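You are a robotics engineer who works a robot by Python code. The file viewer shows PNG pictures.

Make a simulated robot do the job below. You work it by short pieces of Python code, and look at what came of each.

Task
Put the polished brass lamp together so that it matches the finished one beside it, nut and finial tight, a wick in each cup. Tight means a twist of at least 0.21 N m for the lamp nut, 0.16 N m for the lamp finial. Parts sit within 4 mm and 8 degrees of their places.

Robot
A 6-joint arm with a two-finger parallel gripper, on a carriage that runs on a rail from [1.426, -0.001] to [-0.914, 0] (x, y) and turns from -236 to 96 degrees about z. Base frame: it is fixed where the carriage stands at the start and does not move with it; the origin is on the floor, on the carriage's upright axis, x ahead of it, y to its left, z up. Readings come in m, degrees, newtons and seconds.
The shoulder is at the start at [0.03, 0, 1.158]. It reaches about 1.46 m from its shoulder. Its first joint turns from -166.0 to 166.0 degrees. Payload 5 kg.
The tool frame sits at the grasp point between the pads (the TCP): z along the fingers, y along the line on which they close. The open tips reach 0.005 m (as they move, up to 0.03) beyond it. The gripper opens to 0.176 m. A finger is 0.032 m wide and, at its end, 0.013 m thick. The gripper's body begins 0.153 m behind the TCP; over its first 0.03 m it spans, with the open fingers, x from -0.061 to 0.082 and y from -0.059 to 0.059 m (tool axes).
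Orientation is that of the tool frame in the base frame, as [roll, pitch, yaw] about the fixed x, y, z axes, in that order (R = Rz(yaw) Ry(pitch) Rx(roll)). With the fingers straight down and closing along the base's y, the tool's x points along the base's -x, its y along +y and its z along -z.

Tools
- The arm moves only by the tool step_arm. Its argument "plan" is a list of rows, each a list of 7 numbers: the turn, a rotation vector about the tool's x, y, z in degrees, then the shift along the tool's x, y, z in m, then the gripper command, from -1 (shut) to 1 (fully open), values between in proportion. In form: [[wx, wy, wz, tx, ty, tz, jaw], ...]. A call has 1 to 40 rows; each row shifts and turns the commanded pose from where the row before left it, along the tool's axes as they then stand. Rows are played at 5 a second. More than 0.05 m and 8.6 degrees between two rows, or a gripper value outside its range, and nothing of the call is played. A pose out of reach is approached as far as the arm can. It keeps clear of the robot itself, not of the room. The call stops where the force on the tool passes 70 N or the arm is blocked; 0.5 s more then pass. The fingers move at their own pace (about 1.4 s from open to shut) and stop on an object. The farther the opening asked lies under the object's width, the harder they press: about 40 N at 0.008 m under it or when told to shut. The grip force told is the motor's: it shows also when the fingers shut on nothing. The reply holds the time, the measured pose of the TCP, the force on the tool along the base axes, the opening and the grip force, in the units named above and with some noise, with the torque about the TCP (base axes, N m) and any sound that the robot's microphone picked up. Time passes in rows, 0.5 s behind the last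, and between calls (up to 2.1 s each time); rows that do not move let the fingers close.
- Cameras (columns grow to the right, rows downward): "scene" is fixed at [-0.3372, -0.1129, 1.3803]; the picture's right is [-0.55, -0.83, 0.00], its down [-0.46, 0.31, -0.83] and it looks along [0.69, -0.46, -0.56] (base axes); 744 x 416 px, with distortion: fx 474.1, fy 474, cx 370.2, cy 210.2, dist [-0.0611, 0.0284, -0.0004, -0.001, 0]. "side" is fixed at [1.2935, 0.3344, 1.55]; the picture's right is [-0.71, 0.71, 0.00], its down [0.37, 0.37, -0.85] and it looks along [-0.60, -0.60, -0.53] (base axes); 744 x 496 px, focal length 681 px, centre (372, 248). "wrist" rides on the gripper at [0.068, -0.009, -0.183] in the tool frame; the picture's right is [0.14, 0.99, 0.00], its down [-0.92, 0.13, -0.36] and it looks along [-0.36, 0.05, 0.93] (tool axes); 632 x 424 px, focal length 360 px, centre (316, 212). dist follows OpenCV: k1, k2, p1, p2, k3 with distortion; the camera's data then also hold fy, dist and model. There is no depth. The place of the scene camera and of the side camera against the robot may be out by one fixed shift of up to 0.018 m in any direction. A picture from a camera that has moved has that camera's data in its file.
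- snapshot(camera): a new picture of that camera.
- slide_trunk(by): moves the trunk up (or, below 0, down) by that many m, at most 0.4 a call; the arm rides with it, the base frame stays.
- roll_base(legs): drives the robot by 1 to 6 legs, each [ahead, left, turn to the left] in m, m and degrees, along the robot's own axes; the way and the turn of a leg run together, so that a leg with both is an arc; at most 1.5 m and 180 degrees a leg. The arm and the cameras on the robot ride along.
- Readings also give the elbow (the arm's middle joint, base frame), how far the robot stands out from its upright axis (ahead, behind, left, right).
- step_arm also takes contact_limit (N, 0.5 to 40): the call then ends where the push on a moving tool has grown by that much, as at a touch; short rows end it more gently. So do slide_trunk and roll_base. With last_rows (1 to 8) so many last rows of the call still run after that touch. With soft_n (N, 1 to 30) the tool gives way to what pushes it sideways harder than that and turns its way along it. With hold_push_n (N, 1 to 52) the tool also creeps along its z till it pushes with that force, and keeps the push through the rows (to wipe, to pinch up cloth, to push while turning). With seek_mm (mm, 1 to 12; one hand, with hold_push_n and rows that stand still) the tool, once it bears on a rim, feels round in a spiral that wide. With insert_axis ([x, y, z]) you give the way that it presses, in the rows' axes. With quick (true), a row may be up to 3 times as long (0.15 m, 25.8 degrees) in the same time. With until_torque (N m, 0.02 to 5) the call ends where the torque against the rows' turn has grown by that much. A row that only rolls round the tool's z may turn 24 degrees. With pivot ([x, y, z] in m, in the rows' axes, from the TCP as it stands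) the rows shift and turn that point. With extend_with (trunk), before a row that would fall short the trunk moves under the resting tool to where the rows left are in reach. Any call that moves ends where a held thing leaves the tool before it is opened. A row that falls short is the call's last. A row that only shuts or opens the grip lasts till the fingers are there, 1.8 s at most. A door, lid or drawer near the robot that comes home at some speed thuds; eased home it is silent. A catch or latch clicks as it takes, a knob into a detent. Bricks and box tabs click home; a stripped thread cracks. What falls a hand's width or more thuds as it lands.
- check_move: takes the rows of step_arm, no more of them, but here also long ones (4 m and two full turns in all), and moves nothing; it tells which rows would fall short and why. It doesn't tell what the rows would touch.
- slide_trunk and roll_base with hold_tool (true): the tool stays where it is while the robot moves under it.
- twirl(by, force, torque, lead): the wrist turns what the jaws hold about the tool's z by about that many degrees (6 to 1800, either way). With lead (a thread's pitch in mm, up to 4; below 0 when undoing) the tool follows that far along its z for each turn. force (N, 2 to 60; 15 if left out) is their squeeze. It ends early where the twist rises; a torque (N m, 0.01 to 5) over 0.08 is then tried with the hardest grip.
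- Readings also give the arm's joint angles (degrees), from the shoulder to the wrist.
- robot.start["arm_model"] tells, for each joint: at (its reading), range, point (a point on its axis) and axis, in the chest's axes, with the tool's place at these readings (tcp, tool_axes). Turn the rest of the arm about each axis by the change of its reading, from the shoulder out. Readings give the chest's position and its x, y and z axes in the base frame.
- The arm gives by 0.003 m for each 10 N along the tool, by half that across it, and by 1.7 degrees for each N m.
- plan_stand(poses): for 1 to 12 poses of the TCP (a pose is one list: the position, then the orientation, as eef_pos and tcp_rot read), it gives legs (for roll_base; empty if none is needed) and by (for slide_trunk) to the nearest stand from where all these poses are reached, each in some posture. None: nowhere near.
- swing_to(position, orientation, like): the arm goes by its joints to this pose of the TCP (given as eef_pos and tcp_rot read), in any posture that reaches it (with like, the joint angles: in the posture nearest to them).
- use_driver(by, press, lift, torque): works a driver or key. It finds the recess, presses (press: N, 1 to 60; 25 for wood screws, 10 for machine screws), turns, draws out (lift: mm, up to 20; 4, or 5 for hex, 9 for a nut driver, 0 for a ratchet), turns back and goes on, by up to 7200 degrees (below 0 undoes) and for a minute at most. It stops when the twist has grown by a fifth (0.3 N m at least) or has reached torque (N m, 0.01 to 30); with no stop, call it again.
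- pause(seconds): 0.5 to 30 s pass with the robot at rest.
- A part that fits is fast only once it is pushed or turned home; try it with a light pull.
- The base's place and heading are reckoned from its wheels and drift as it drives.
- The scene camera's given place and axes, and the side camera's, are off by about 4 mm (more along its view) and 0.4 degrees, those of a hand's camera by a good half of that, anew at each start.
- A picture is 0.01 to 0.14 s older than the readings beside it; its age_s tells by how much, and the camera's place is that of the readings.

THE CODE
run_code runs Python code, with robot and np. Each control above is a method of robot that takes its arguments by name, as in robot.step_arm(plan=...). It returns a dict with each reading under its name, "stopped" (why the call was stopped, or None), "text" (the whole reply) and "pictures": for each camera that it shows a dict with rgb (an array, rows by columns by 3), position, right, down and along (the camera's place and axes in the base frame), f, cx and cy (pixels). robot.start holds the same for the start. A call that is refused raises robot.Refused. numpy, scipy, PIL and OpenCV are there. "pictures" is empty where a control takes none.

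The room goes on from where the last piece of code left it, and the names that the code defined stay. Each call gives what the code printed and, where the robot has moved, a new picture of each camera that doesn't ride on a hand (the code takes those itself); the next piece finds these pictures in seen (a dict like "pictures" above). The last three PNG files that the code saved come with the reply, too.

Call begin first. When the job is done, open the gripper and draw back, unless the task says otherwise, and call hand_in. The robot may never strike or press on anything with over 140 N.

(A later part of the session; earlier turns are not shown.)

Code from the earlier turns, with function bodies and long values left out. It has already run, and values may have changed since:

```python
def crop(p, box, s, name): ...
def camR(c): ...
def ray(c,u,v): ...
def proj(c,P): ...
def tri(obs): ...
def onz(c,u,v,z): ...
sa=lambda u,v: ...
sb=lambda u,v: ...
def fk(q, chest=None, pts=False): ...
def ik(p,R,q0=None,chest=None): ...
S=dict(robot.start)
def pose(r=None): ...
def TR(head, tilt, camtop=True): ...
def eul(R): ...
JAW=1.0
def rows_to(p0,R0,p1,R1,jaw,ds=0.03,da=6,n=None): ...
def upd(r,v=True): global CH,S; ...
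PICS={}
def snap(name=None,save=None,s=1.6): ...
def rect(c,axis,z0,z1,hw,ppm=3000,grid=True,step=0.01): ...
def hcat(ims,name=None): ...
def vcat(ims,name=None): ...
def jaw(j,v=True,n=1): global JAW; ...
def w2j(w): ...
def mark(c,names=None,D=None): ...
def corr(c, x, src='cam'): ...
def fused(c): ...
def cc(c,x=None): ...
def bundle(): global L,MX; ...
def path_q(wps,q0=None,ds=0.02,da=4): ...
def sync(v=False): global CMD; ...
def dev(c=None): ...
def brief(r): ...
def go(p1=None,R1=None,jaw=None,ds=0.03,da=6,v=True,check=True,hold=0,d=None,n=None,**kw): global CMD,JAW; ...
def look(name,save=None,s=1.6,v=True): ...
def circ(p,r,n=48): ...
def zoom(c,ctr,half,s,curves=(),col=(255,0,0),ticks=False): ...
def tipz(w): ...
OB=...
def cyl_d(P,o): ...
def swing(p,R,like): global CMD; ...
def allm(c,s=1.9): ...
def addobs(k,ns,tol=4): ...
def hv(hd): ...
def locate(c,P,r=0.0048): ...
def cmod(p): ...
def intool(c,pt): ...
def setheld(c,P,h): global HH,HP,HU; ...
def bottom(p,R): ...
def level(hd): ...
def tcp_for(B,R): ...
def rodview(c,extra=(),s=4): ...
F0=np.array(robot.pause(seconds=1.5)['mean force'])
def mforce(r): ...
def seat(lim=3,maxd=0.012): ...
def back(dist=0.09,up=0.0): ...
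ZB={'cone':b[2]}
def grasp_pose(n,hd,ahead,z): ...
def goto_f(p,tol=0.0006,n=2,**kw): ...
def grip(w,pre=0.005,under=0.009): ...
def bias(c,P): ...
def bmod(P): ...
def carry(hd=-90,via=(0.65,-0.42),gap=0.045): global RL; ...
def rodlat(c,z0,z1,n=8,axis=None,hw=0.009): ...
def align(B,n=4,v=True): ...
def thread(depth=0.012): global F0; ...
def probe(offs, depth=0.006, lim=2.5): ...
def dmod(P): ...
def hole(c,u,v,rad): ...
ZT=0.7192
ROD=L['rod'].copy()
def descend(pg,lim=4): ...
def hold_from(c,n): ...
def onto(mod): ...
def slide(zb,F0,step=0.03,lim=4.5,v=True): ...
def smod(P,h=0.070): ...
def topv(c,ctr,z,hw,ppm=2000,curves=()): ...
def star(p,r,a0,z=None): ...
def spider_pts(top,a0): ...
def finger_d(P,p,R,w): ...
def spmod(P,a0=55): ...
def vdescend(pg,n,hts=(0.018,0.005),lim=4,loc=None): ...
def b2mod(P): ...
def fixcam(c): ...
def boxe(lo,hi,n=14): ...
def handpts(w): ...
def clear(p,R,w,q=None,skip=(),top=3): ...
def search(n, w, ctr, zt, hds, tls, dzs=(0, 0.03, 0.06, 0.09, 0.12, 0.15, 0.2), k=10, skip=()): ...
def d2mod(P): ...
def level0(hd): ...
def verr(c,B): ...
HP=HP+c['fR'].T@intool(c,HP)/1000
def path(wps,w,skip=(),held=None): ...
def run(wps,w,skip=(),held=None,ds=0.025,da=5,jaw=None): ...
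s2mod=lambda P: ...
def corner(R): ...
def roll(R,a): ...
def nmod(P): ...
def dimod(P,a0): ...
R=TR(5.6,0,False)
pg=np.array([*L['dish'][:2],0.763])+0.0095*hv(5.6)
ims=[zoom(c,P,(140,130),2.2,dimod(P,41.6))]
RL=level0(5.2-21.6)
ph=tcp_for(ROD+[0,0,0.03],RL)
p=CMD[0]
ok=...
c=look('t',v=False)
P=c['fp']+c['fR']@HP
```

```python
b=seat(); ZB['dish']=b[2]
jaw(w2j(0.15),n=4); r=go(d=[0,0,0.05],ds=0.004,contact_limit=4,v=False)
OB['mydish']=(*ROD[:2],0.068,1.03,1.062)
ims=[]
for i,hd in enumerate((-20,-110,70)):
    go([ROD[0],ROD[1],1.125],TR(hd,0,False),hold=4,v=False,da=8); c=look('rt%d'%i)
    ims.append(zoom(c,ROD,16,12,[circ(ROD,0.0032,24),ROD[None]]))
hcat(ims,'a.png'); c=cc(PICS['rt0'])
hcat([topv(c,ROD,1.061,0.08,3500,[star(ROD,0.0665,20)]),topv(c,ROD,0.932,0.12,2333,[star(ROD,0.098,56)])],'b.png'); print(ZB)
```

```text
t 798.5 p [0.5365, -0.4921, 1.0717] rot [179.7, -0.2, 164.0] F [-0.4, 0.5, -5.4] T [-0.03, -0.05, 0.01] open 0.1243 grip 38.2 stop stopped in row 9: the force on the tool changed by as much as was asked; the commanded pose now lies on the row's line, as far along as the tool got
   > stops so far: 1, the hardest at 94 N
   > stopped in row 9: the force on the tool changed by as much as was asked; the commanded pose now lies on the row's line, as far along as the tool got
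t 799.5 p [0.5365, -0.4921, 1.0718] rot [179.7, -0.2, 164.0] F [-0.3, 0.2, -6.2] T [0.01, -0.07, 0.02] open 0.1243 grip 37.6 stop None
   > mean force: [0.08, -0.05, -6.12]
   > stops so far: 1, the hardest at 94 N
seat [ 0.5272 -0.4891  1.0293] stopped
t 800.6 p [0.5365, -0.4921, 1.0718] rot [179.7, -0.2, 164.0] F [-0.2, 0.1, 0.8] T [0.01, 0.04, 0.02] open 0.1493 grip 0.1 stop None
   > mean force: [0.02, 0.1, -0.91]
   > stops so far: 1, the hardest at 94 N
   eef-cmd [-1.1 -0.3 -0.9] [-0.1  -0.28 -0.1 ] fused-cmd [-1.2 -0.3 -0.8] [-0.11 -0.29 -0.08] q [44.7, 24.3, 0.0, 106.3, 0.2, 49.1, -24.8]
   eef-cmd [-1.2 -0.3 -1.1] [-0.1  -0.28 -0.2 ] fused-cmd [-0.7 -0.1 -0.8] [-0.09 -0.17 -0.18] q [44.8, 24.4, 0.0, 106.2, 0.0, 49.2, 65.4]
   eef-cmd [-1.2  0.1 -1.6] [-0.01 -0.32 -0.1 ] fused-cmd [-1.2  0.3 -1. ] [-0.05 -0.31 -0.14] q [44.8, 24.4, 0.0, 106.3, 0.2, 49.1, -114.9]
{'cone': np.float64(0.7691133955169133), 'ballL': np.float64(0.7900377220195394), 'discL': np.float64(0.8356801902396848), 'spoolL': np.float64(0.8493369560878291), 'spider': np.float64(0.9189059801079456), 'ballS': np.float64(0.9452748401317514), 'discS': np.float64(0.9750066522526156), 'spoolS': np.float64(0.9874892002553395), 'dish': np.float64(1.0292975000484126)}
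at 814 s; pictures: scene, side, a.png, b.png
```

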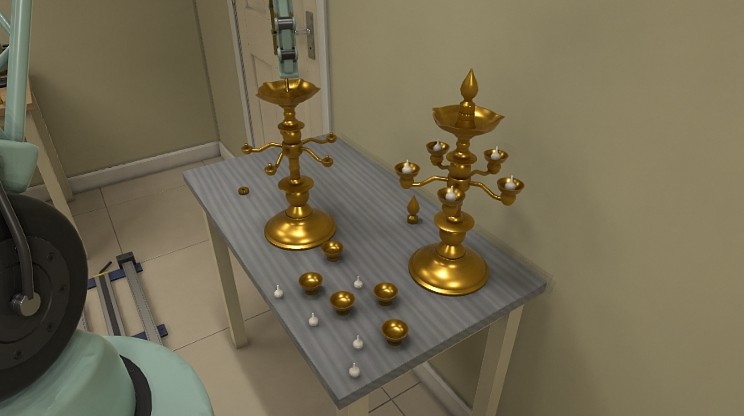

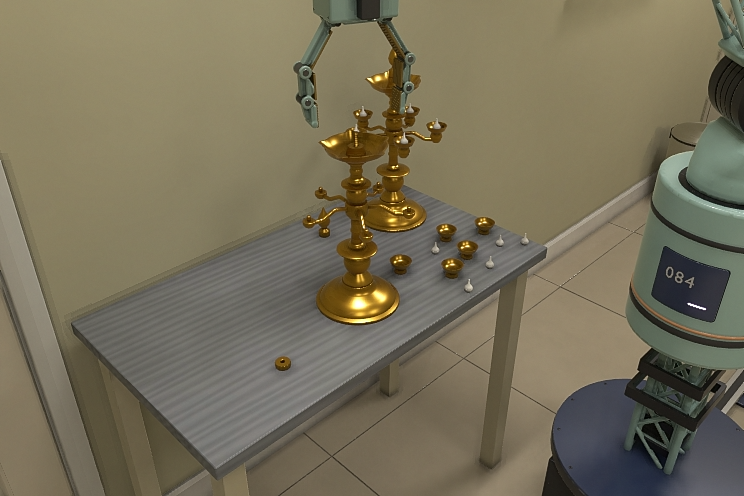

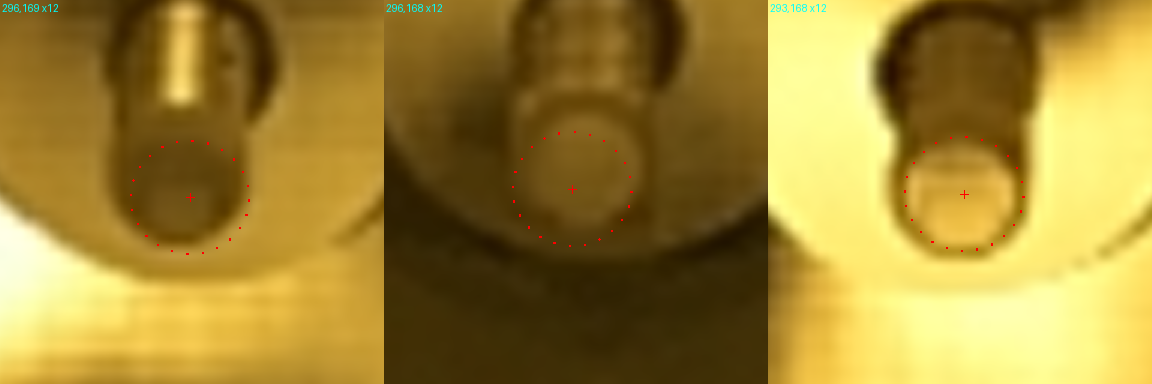

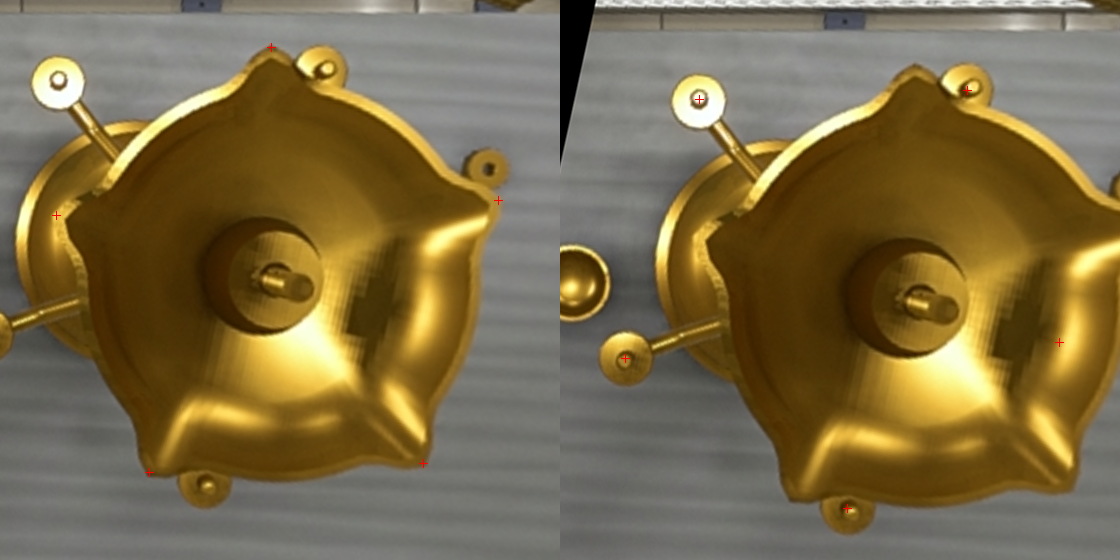

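```python
ps=[onz(cc(PICS['rt%d'%i]),*uv,ROD[2]) for i,uv in enumerate([(310.9,184.8),(312.8,182.2),(309.1,184.7)])]; print(ps, np.mean(ps,0), ROD)
print(tri([(cc(PICS['rt%d'%i]),*uv) for i,uv in enumerate([(310.9,184.8),(312.8,182.2),(309.1,184.7)])]))
ROD[:2]=np.mean(ps,0)[:2]*0.6+ROD[:2]*0.4
R=TR(0,0,False); pg=np.array([*L['nut'][:2],ZT+0.0022+0.0304])
run([([0.56,-0.48,1.16],TR(40,0,False)),([0.76,-0.44,1.14],R),([*pg[:2],0.80],R)],0.15,jaw=w2j(0.044))
c=look('n3'); print(locate(c,L['nut'])-L['nut']); L['nut']=locate(c,L['nut'])
c=vdescend(pg,'nut',hts=(0.018,0.005)); grip(0.028,pre=0.005); c=look('n4'); P=locate(c,L['nut']); setheld(c,P,0.012); print(HP)
ims=[zoom(c,P,(50,50),6,nmod(P))]
go(d=[0,0,0.02],ds=0.004,hold=3); c=look('n5',v=False); print(intool(c,HP)); P=c['fp']+c['fR']@HP; ims.append(zoom(c,P,(50,50),6,nmod(P))); hcat(ims,'a.png')
```

```text
[array([ 0.5257, -0.4906,  1.0828]), array([ 0.5272, -0.4892,  1.0828]), array([ 0.5265, -0.4898,  1.0828])] [ 0.5265 -0.4899  1.0828] [ 0.5263 -0.4901  1.0828]
(array([ 0.5266, -0.4899,  1.0813]), [0.9, 0.5, 0.6])
  wp [ 0.56 -0.48  1.16] [ 42.1  24.2   0.  101.6   0.   54.3 -82.1] True min q6 50.1 max dq 4.3 ('mydish', 52)
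  wp [ 0.76 -0.44  1.14] [ 31.1  35.9   0.   82.5   0.   61.6 -31.1] True min q6 54.6 max dq 3.8 ('mydish', 78)
  wp [ 0.7597 -0.44    0.8   ] [ 31.1  54.3   0.   92.    0.   33.7 -31.1] True min q6 33.7 max dq 1.4 ('peg4', 59)
   eef-cmd [ 1.7 -2.2 -0.5] [-0.3 -0.2  0.2] fused-cmd [ 0.8 -2.1 -0.5] [-0.28 -0.13  0.15] q [31.1, 54.3, 0.0, 92.0, -0.3, 33.4, -31.0]
[0.0001 0.0008 0.    ]
at [ 1.1485  0.3535 -1.2191] 
t 828.8 p [0.7611, -0.4401, 0.7509] rot [-179.7, 0.2, -179.9] F [-0.5, -0.5, 0.9] T [0.0, -0.01, -0.02] open 0.0282 grip 35.4 stop None
   > mean force: [-0.06, -0.04, 0.28]
   > stops so far: 1, the hardest at 94 N
   eef-cmd [ 1.8 -1.5 -0.9] [-0.3 -0.2  0.1] fused-cmd [ 1.8 -1.  -0.9] [-0.26 -0.17  0.12] q [31.0, 57.6, 0.0, 91.8, -0.4, 30.3, -30.8]
[ 0.0011 -0.0002  0.0197]
t 830.7 p [0.7594, -0.4401, 0.7709] rot [-179.7, 0.2, -179.9] F [-0.2, -0.3, 0.0] T [0.0, 0.0, 0.02] open 0.0282 grip 35.7 stop None
   > mean force: [0.05, -0.05, -0.73]
   > stops so far: 1, the hardest at 94 N
[-0.7637  0.8848  0.    ]
at 831 s; pictures: scene, side, a.png
```

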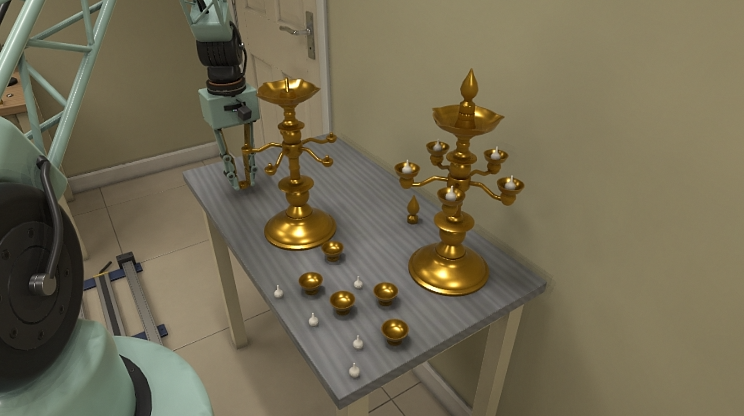

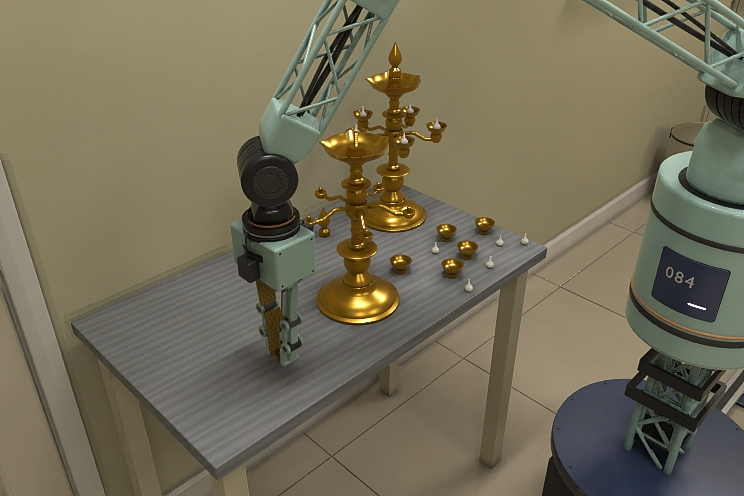

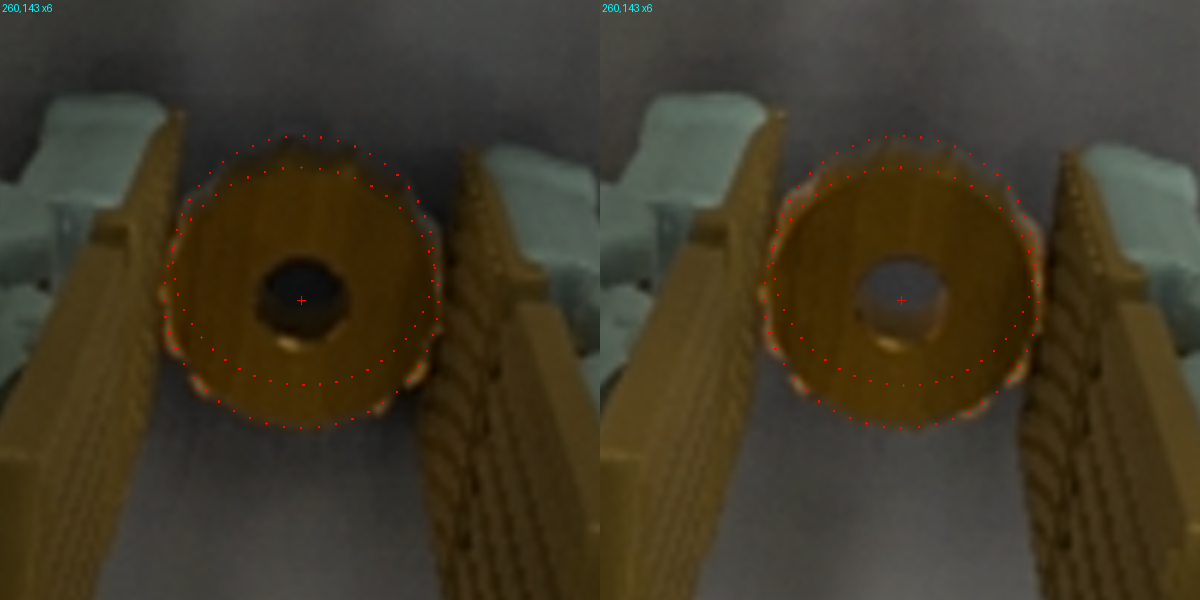

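```python
HP[0]-=0.0003; del OB['nut']; sync()
RL=level0(90); ph=tcp_for(ROD+[0,0,0.02],RL)
run([([0.76,-0.44,1.15],level0(30)),(ph+[0,0,0.015],RL),(ph,RL)],0.028,held=0.014,ds=0.02,da=6)
c=look('t',v=False); e=verr(c,ROD+[0,0,0.005]); go(d=e,ds=0.006,hold=2,v=False)
c=align(ROD+[0,0,0.004],n=4); ims=[zoom(c,c['fp']+c['fR']@HP,(40,40),6,[circ(ROD,0.0032,24)])]
ok=thread(depth=0.008); c=look('n6'); ims.append(zoom(c,c['fp']+c['fR']@HP,(40,40),6,[circ(ROD,0.0032,24)])); hcat(ims,'a.png')
```

```text
wp [ 0.76 -0.44  1.15] [ 31.1  35.4   0.   82.2   0.   62.2 -61.1] True min q6 32.4 max dq 1.5 ('peg4', 53)
  wp [ 0.5261 -0.4892  1.1495] [  44.7   23.2    0.   104.7    0.4   52.  -135. ] True min q6 52.0 max dq 4.8 ('held-rod', 36)
  wp [ 0.5261 -0.4892  1.1345] [  44.7   23.9    0.   105.6    0.4   50.4 -135. ] True min q6 50.4 max dq 1.6 ('held-rod', 23)
  align err [ 0.39  0.22 -1.55]
  align err [ 0.72 -0.96  1.49]
  align err [0.03 0.73 0.98]
  align err [ 0.36 -0.66  0.28]
thread [ 0.1744 -0.8363 -6.9904] F [ 0.63 -0.07  0.16] in tool [-0.2154 -0.6688  0.    ]
   eef-cmd [-0.3 -0.3 -1. ] [-0.07  0.16 -0.2 ] fused-cmd [-0.  -0.3 -0.8] [-0.1   0.16 -0.26] q [44.7, 25.4, 0.0, 107.0, 0.2, 47.7, -134.5]
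at 849 s; pictures: scene, side, a.png
```

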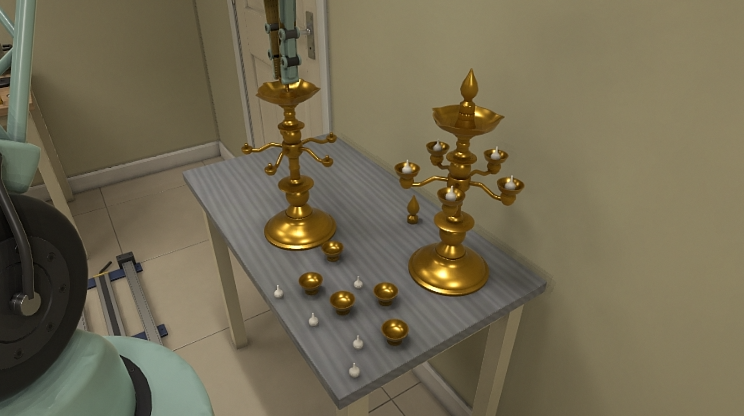

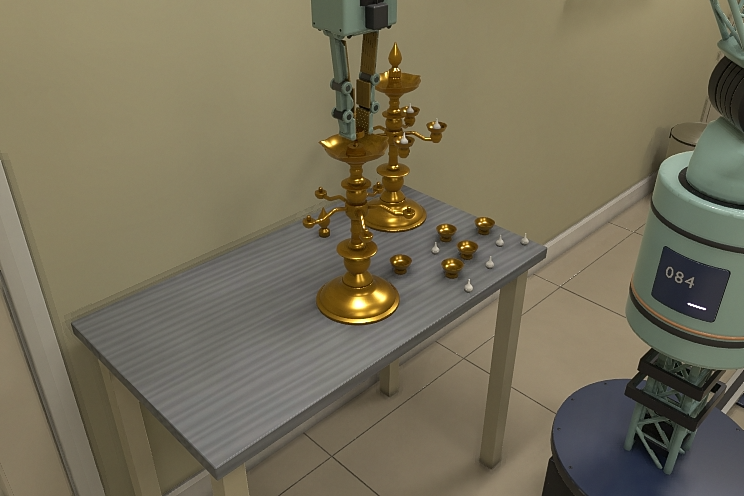

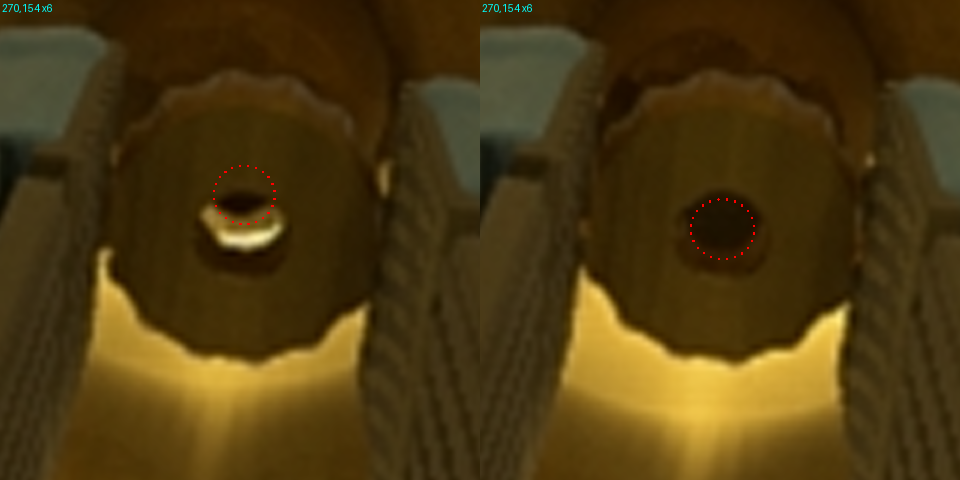

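```python
r=go(d=[0,0,-0.017],ds=0.0006,contact_limit=2.5,hold=2); upd(robot.pause(seconds=1.5)); c=look('n7'); print(bottom(c['fp'],c['fR']), F0)
zoom(c,c['fp']+c['fR']@HP,(40,40),8,[circ(ROD,0.0032,24)]).save('a.png')
```

```text
t 853.0 p [0.525, -0.4896, 1.0992] rot [-179.9, 0.1, -90.2] F [0.7, 0.0, -1.1] T [-0.02, -0.02, 0.01] open 0.0282 grip 35.7 stop stopped in row 17: the force on the tool changed by as much as was asked; the commanded pose now lies on the row's line, as far along as the tool got
   > stops so far: 1, the hardest at 94 N
   > stopped in row 17: the force on the tool changed by as much as was asked; the commanded pose now lies on the row's line, as far along as the tool got
t 854.5 p [0.5261, -0.4897, 1.099] rot [-179.8, 0.0, -90.2] F [2.2, -1.5, -1.4] T [-0.05, -0.05, 0.02] open 0.0282 grip 35.1 stop None
   > mean force: [1.85, -1.24, -1.0]
   > stops so far: 1, the hardest at 94 N
   eef-cmd [ 0.6 -0.3 -0.1] [-0.07 -0.09  0.11] fused-cmd [ 0.6 -0.3  0.4] [-0.09 -0.1   0.04] q [44.7, 25.7, 0.0, 107.6, 0.2, 46.6, -134.5]
[ 0.5264 -0.4905  1.0678] [-0.17 -0.38 -0.58]
at 855 s; pictures: scene, side, a.png
```

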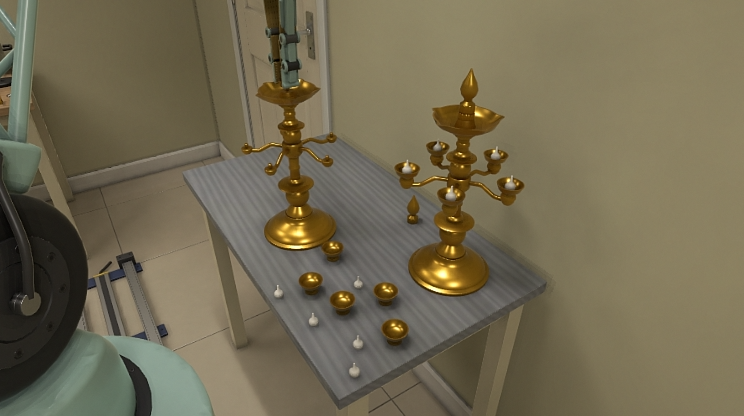

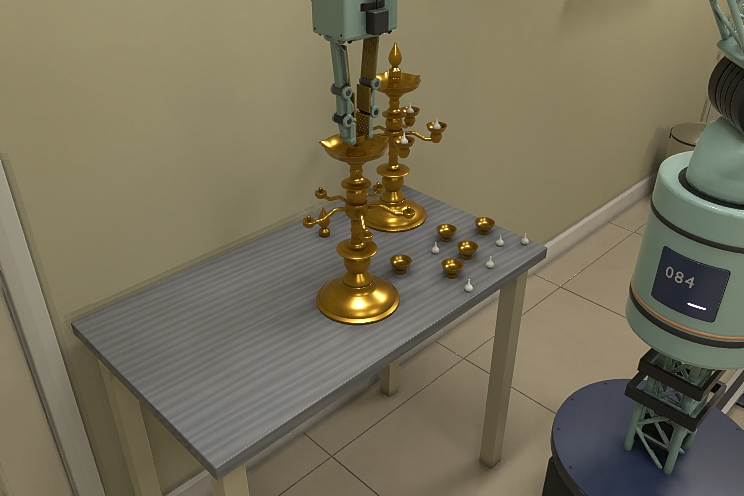

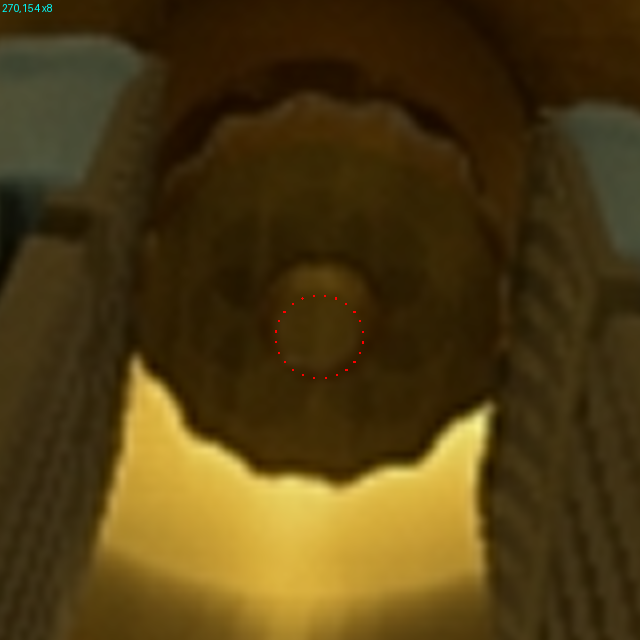

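```python
def st(tag='',t=1.5):
    r=upd(robot.pause(seconds=t),False); c=look('t',v=False); b=bottom(c['fp'],c['fR'])
    print(tag,'b',b,'cmdz %.4f'%CMD[0][2],'F',(mforce(r)-F0).round(2),'T',r['wrist_torque'],'open',r['opening'],'q7',r['joint angles'][6]); 
    for l in r['text'].split('\n'):
        if 'sound' in l or 'heard' in l: print(l)
    return mforce(r)-F0
F=st('now')
go(d=[F[0]*0.0002,F[1]*0.0002,0],v=False,check=False); F=st('relieved')
for i in range(3):
    go(d=[0,0,-0.0006],v=False,check=False); F=st('down')
    if F[2]>2.5: break
```

```text
now b [ 0.5264 -0.4906  1.0679] cmdz 1.0991 F [ 2.41 -1.26 -0.43] T [-0.04, -0.07, -0.03] open 0.0282 q7 -134.5
relieved b [ 0.5271 -0.4905  1.0673] cmdz 1.0991 F [-0.2  -2.44  0.2 ] T [-0.09, -0.03, 0.06] open 0.0282 q7 -134.3
down b [ 0.5268 -0.4896  1.0674] cmdz 1.0985 F [ 0.12 -0.26  0.19] T [0.0, -0.02, 0.01] open 0.0282 q7 -134.4
down b [ 0.5268 -0.4896  1.0675] cmdz 1.0979 F [0.16 0.23 0.06] T [-0.02, -0.01, 0.01] open 0.0282 q7 -134.4
down b [ 0.5272 -0.4902  1.0653] cmdz 1.0973 F [-0.4  -0.49  0.31] T [0.02, 0.03, -0.02] open 0.0282 q7 -134.4
at 864 s; pictures: scene, side
```

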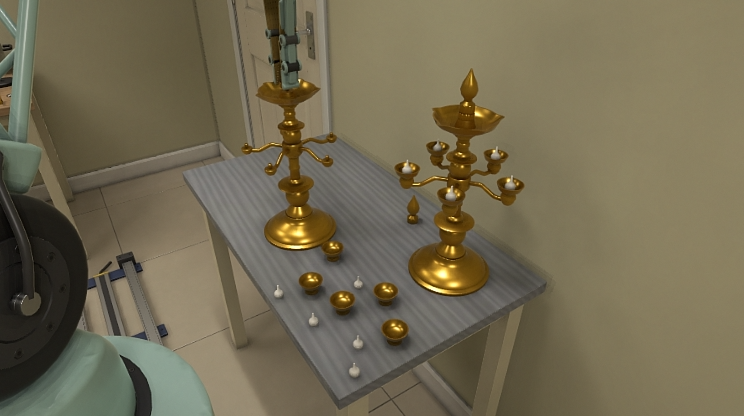

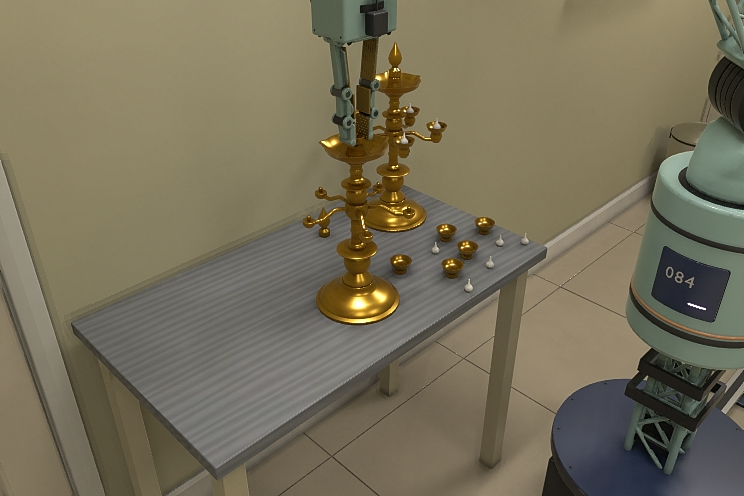

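```python
r=go(d=[0,0,-0.011],ds=0.0005,contact_limit=3,hold=2); F=st('stop')
for i in range(3):
    go(d=[F[0]*0.0001,F[1]*0.0001,-0.0005],v=False,check=False); F=st('down')
    if F[2]>2.5: break
c=look('n8',v=False); zoom(c,c['fp']+c['fR']@HP,(40,40),8,[circ(ROD,0.0032,24)]).save('a.png')
```

```text
t 865.4 p [0.526, -0.4909, 1.0948] rot [-179.9, 0.1, -90.2] F [-0.9, -0.6, -0.9] T [-0.03, 0.02, -0.01] open 0.0282 grip 35.1 stop stopped in row 6: the force on the tool changed by as much as was asked; the commanded pose now lies on the row's line, as far along as the tool got
   > stops so far: 1, the hardest at 94 N
   > stopped in row 6: the force on the tool changed by as much as was asked; the commanded pose now lies on the row's line, as far along as the tool got
stop b [ 0.5266 -0.491   1.0636] cmdz 1.0952 F [ 0.06 -0.11 -0.23] T [-0.04, 0.0, 0.02] open 0.0282 q7 -134.5
down b [ 0.5266 -0.491   1.0636] cmdz 1.0947 F [ 0.11 -0.22 -0.22] T [-0.03, 0.03, -0.01] open 0.0282 q7 -134.5
down b [ 0.5266 -0.491   1.0636] cmdz 1.0942 F [ 0.1  -0.25 -0.02] T [0.01, 0.01, -0.03] open 0.0282 q7 -134.5
down b [ 0.5265 -0.4906  1.0629] cmdz 1.0937 F [-0.37 -1.03 -1.27] T [-0.06, 0.01, -0.01] open 0.0282 q7 -134.5
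at 872 s; pictures: scene, side, a.png
```

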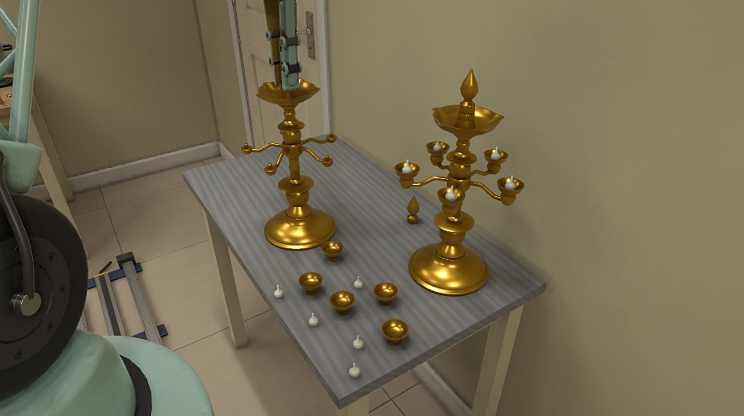

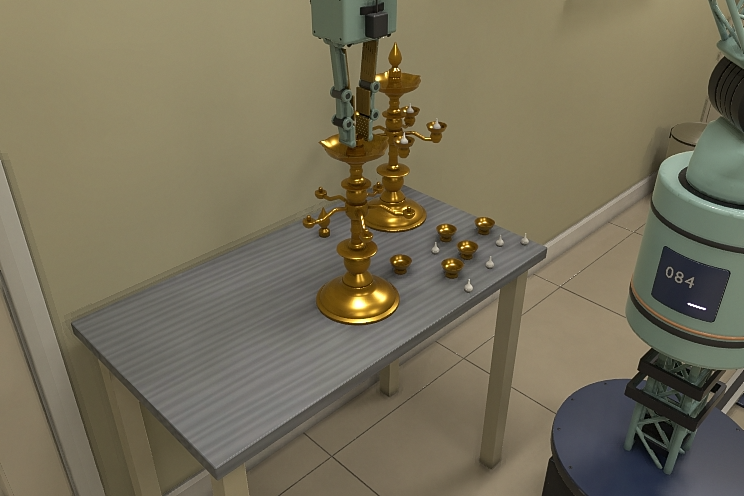

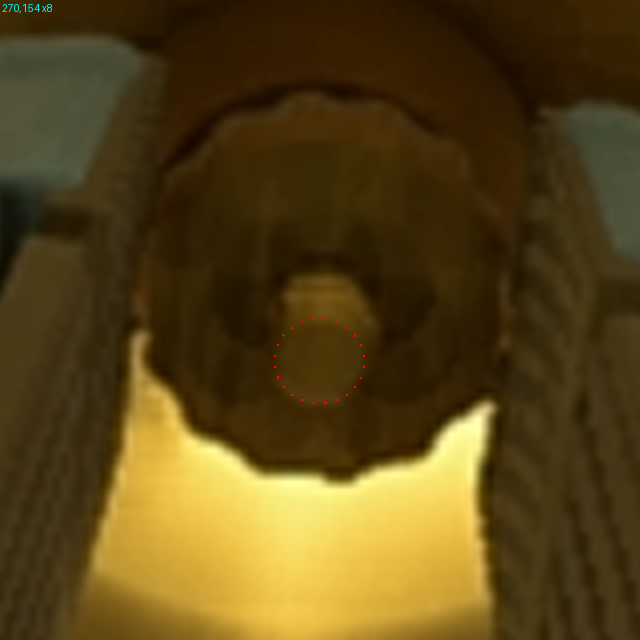

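```python
for i in range(12):
    go(d=[np.clip(F[0]*0.0001,-2e-4,2e-4),np.clip(F[1]*0.0001,-2e-4,2e-4),-0.0005],v=False,check=False); F=st('down',1.0)
    if F[2]>2.5: break
```

```text
down b [ 0.5264 -0.4907  1.0629] cmdz 1.0932 F [-0.11 -0.06  3.15] T [-0.01, -0.01, 0.01] open 0.0282 q7 -134.5
at 874 s; pictures: scene, side
```

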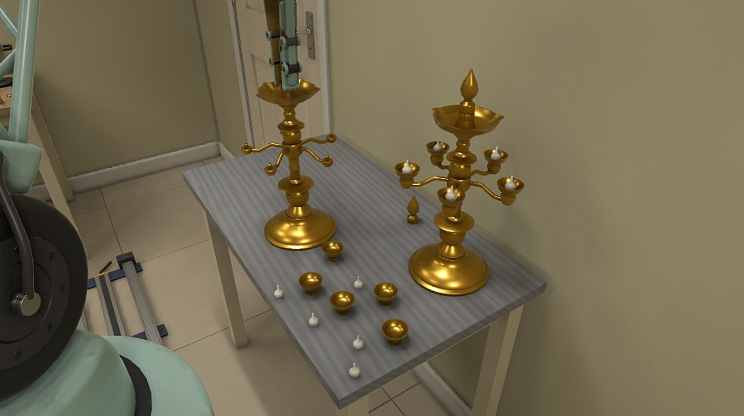

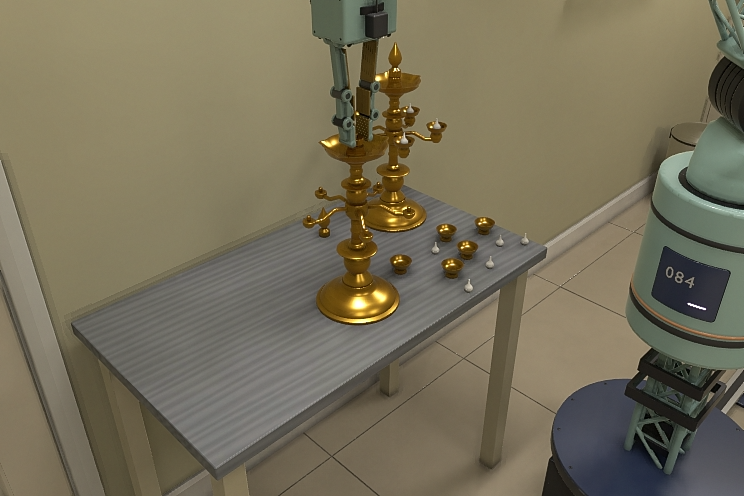

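```python
def turn(deg,step=10,push=3,tq=0.12,lead=0.0,piv=True):
    n=int(np.ceil(abs(deg)/step)); a=deg/n
    kw=dict(until_torque=tq)
    if push: kw['hold_push_n']=push
    if piv: kw['pivot']=[float(HP[0]),float(HP[1]),0.0]
    r=upd(robot.step_arm(plan=[[0,0,a,0,0,lead*a/360,JAW]]*n,**kw)); sync(); return r
turn(120,step=6); F=st('120')
turn(150,step=6); F=st('270')
c=look('n9',v=False); zoom(c,c['fp']+c['fR']@HP,(60,60),6,[circ(ROD,0.0032,24)]).save('a.png')
```

```text
t 878.3 p [0.5265, -0.4905, 1.0936] rot [179.9, 0.0, 150.0] F [-2.5, 0.3, 1.2] T [-0.03, 0.01, 0.02] open 0.0282 grip 34.9 stop None
   > stops so far: 1, the hardest at 94 N
120 b [ 0.5259 -0.49    1.0622] cmdz 1.0939 F [-2.59  1.17  1.33] T [0.0, 0.0, 0.03] open 0.0282 q7 -14.6
t 885.3 p [0.5262, -0.4896, 1.0924] rot [179.9, -0.2, -0.3] F [-1.0, 0.6, 3.0] T [0.01, 0.02, 0.01] open 0.0282 grip 34.7 stop None
   > stops so far: 1, the hardest at 94 N
270 b [ 0.5273 -0.49    1.0614] cmdz 1.0931 F [-0.09  0.69  3.45] T [0.01, 0.0, 0.02] open 0.0282 q7 135.5
at 887 s; pictures: scene, side, a.png
```

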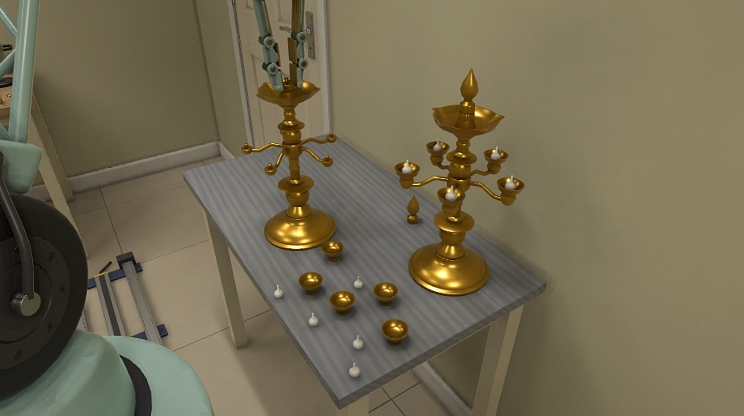

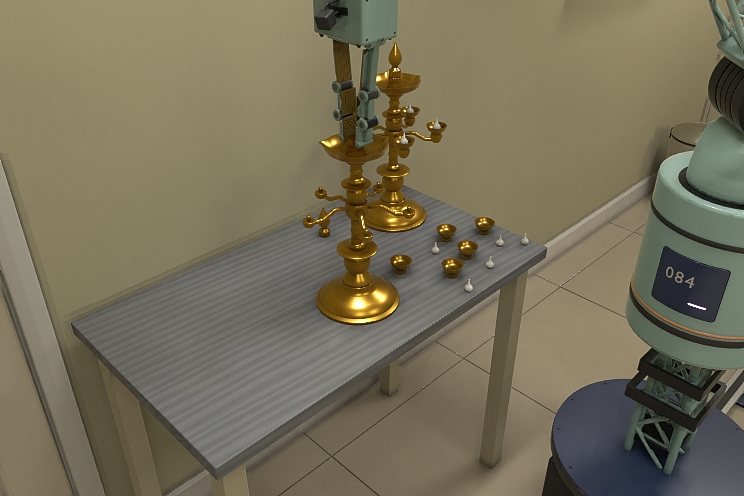

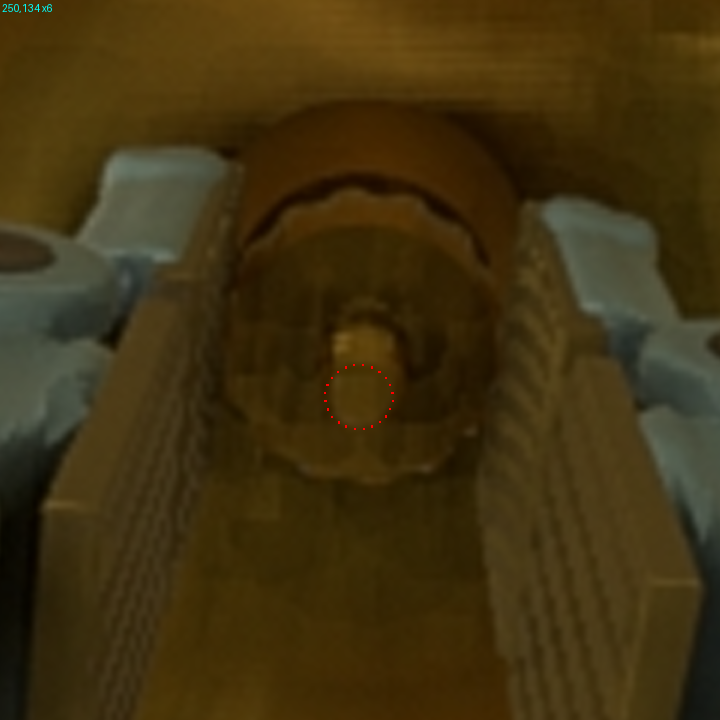

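```python
for i in range(4):
    go(d=[0,0,0.0006],v=False,check=False); F=st('pull',1.0)
    if F[2]<-2.5: break
go(d=[0,0,F[2]*0.0002],v=False,check=False); F=st('neutral',1.0)
```

```text
pull b [ 0.5273 -0.49    1.0614] cmdz 1.0937 F [0.37 0.24 0.71] T [0.01, 0.0, -0.01] open 0.0282 q7 135.4
pull b [ 0.5273 -0.49    1.0614] cmdz 1.0943 F [0.26 0.57 0.3 ] T [-0.01, -0.03, -0.02] open 0.0282 q7 135.4
pull b [ 0.5273 -0.49    1.0614] cmdz 1.0949 F [ 0.03  0.61 -2.39] T [-0.01, 0.03, 0.01] open 0.0282 q7 135.4
pull b [ 0.5273 -0.49    1.0614] cmdz 1.0955 F [-0.17  0.8  -2.43] T [0.03, -0.01, -0.02] open 0.0282 q7 135.4
neutral b [ 0.5273 -0.49    1.0614] cmdz 1.0950 F [-0.16  0.63 -2.77] T [0.02, 0.01, 0.01] open 0.0282 q7 135.4
at 893 s; pictures: scene, side
```

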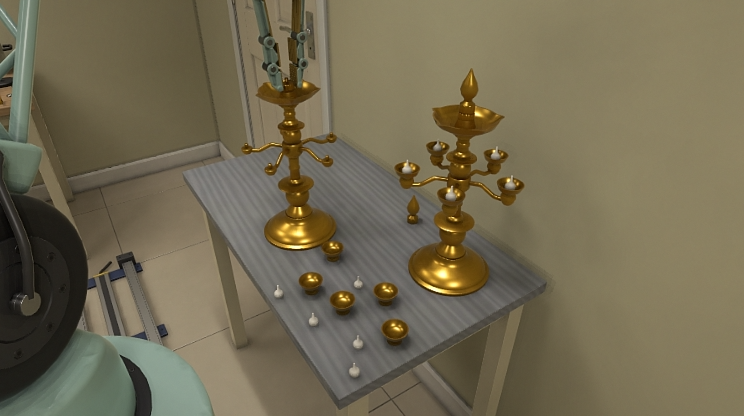

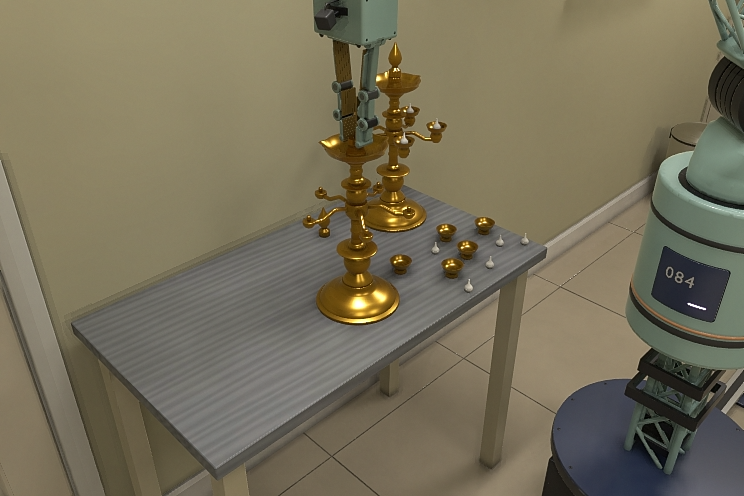

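```python
jaw(w2j(0.04),n=2,v=False); sync()
for hd in (-110,-40,30): go([*ROD[:2],1.0955],TR(hd,0,False),da=8,v=False)
def centre(z,n=3):
    tg=[]
    for i in range(n):
        c=look('t',v=False); e=np.array([*ROD[:2],z])-c['fp']; print('  centre err',(e*1000).round(2)); tg.append(CMD[0]+e)
        if np.linalg.norm(e)<0.0007: break
        go(np.mean(tg,0),v=False,hold=2,check=False)
    return look('t',v=False)
c=centre(1.0945); ims=[zoom(c,ROD,(50,50),5,[circ(ROD,0.0032,24)])]
r=upd(robot.twirl(by=1000,force=15,torque=0.27,lead=2.0)); sync(); c=look('n10'); ims.append(zoom(c,ROD,(50,50),5,[circ(ROD,0.0032,24)])); hcat(ims,'a.png')
```

```text
centre err [-1.69  2.03 -0.35]
  centre err [ 1.49 -0.54 -0.72]
  centre err [1.29 1.   0.49]
t 959.6 p [0.5251, -0.4892, 1.0901] rot [179.8, -0.2, 109.9] F [1.0, 0.0, -1.1] T [0.0, 0.0, 0.01] open 0.0433 grip 0.1 stop None
   > mean force: [0.04, 0.06, 0.08]
   > stops so far: 1, the hardest at 94 N
   > fingers rolled: 1000.0
   > strokes: 7
   eef-cmd [-0.7  0.4  0.4] [-0.   -0.01  0.04] fused-cmd [0. 0. 0.] [0. 0. 0.] q [44.7, 26.3, 0.0, 107.9, 0.4, 45.9, 25.1]
at 960 s; pictures: scene, side, a.png
```

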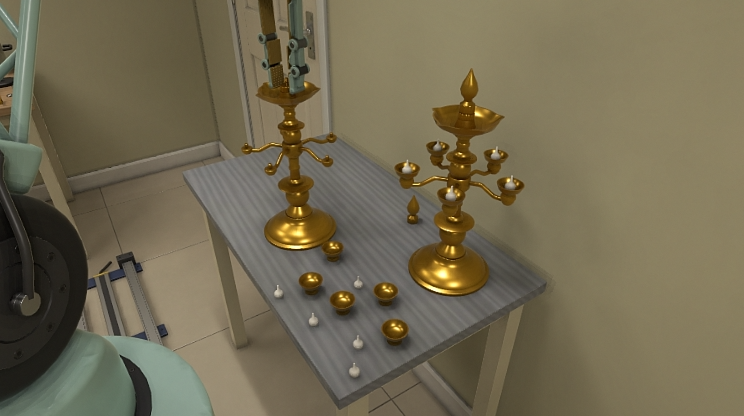

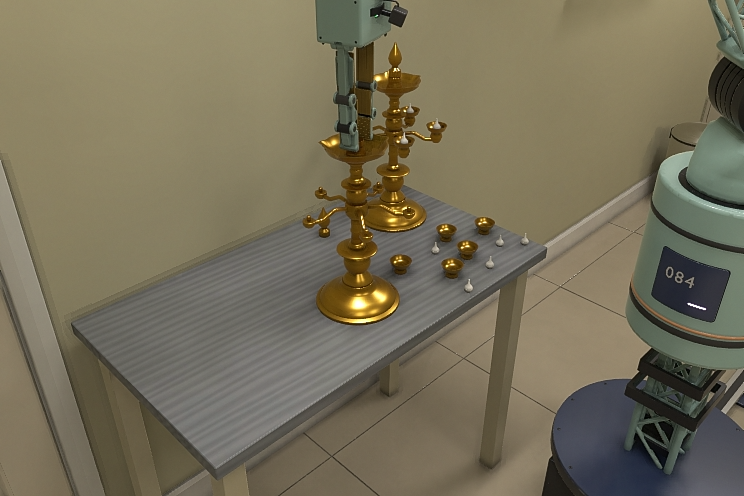

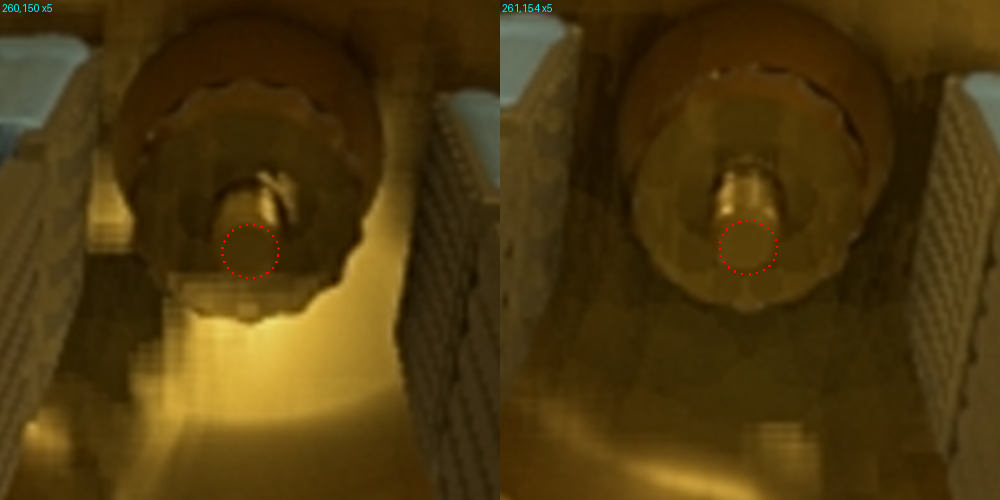

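```python
def tz(n=6):
    T=[upd(robot.pause(seconds=0.5),False)['wrist_torque'] for i in range(n)]; return np.mean(T,0).round(3)
for hd in (0,70): go([*ROD[:2],1.0905],TR(hd,0,False),da=8,v=False)
c=centre(1.0903); T0=tz(); F0=mforce(upd(robot.pause(seconds=1.5),False)); print('T0',T0,F0)
jaw(w2j(0.033),n=2,v=False); jaw(w2j(0.018),n=3); HP=np.array([0,0,0.0197]); HU=np.array([0,0,-1.]); F=st('grip'); print(tz())
r=turn(160,step=4,push=0,tq=0.12,lead=0.0015,piv=False); F=st('turned'); print(tz())
```

```text
centre err [-1.59 -0.06 -1.03]
  centre err [ 1.12 -0.07 -0.82]
  centre err [ 0.08 -1.22  0.15]
T0 [ 0.013 -0.002 -0.002] [-0.1   0.06 -0.22]
t 972.2 p [0.5269, -0.4894, 1.0894] rot [-179.9, 0.1, -110.2] F [1.4, -0.7, -0.1] T [-0.01, -0.01, -0.01] open 0.029 grip 39.8 stop None
   > mean force: [0.92, -0.44, -0.11]
   > stops so far: 1, the hardest at 94 N
grip b [ 0.5273 -0.4894  1.0582] cmdz 1.0891 F [ 1.53 -0.83  0.2 ] T [-0.03, -0.05, 0.01] open 0.029 q7 -114.7
[-0.012 -0.033  0.005]
t 985.4 p [0.5268, -0.4889, 1.089] rot [-179.9, 0.0, 113.9] F [1.4, 0.2, 0.8] T [0.02, 0.01, -0.11] open 0.029 grip 39.7 stop stopped in row 35: the torque grew by the amount asked; the commanded pose is now the measured one
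   > stops so far: 1, the hardest at 94 N
   > stopped in row 35: the torque grew by the amount asked; the commanded pose is now the measured one
turned b [ 0.5264 -0.4893  1.0576] cmdz 1.0893 F [1.02 0.33 0.21] T [-0.01, 0.0, 0.02] open 0.029 q7 21.4
[ 0.002  0.028 -0.023]
at 990 s; pictures: scene, side
```

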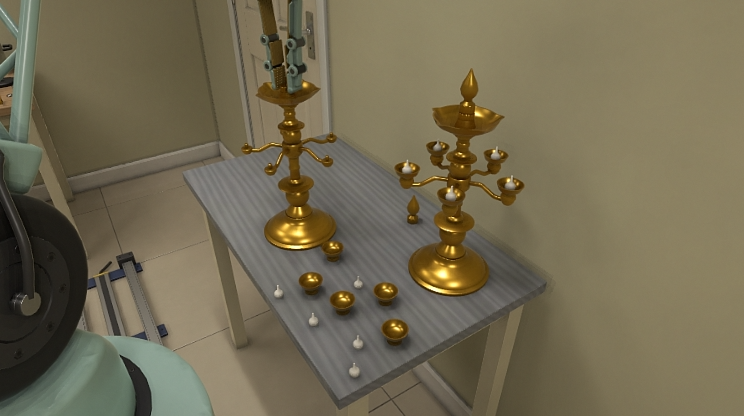

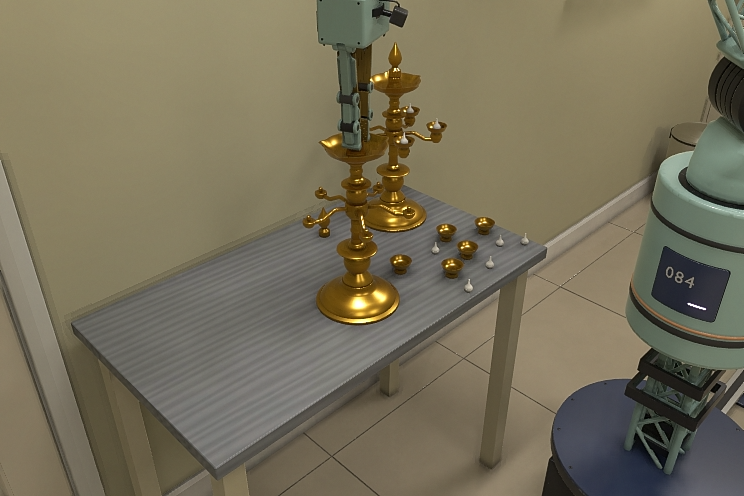

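```python
def stepturn(a,n=4):
    global CMD
    r=upd(robot.step_arm(plan=[[0,0,a,0,0,0,JAW]]),False); CMD=(CMD[0],roll(CMD[1],a)); T=[r['wrist_torque']]+[upd(robot.pause(seconds=0.5),False)['wrist_torque'] for i in range(n-1)]
    ex=[l for l in r['text'].split('\n') if any(k in l for k in ('sound','heard','crack','click'))]
    print('q7',S['joint angles'][6],'Tz',[t[2] for t in T],'mean %.3f'%np.mean(T,0)[2],'F',S['contact_force'],'open',S['opening'],ex); return np.mean(T,0)[2]
ca=look('nA',v=False)
for i in range(12):
    t=stepturn(2)
    if abs(t)>0.2: break
cb=look('nB',v=False)
hcat([topv(x,ROD,1.061,0.08,3500,[star(ROD,0.0665,20)]) for x in (ca,cb)],'a.png')
```

```text
q7 23.4 Tz [0.09, 0.04, 0.0, 0.01] mean 0.035 F [0.1, -0.2, 0.4] open 0.029 []
q7 25.4 Tz [0.1, 0.09, 0.04, 0.06] mean 0.073 F [0.5, 0.5, 0.7] open 0.029 []
q7 27.3 Tz [0.13, 0.07, 0.03, 0.02] mean 0.062 F [-0.4, 0.4, -0.2] open 0.029 []
q7 29.3 Tz [0.14, 0.06, 0.04, 0.09] mean 0.083 F [0.1, 0.0, 0.1] open 0.029 []
q7 31.2 Tz [0.17, 0.05, 0.08, 0.04] mean 0.085 F [1.8, 2.1, -0.1] open 0.029 []
q7 33.2 Tz [0.14, 0.03, 0.09, 0.04] mean 0.075 F [2.5, 3.1, 0.0] open 0.029 []
q7 35.1 Tz [0.15, 0.06, 0.04, 0.07] mean 0.080 F [1.7, 2.2, 0.7] open 0.029 []
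q7 36.9 Tz [0.15, 0.09, 0.08, 0.05] mean 0.092 F [1.7, 2.2, 0.5] open 0.029 []
q7 39.3 Tz [0.14, 0.11, 0.08, 0.08] mean 0.103 F [-0.7, 0.2, 0.2] open 0.029 []
q7 41.2 Tz [0.15, 0.08, 0.07, 0.04] mean 0.085 F [0.5, -0.3, -0.9] open 0.029 []
q7 43.1 Tz [0.18, 0.06, 0.02, 0.06] mean 0.080 F [0.6, -0.3, 1.2] open 0.029 []
q7 45.2 Tz [0.21, 0.13, 0.1, 0.07] mean 0.128 F [0.6, -0.9, 0.9] open 0.029 []
at 1013 s; pictures: scene, side, a.png
```

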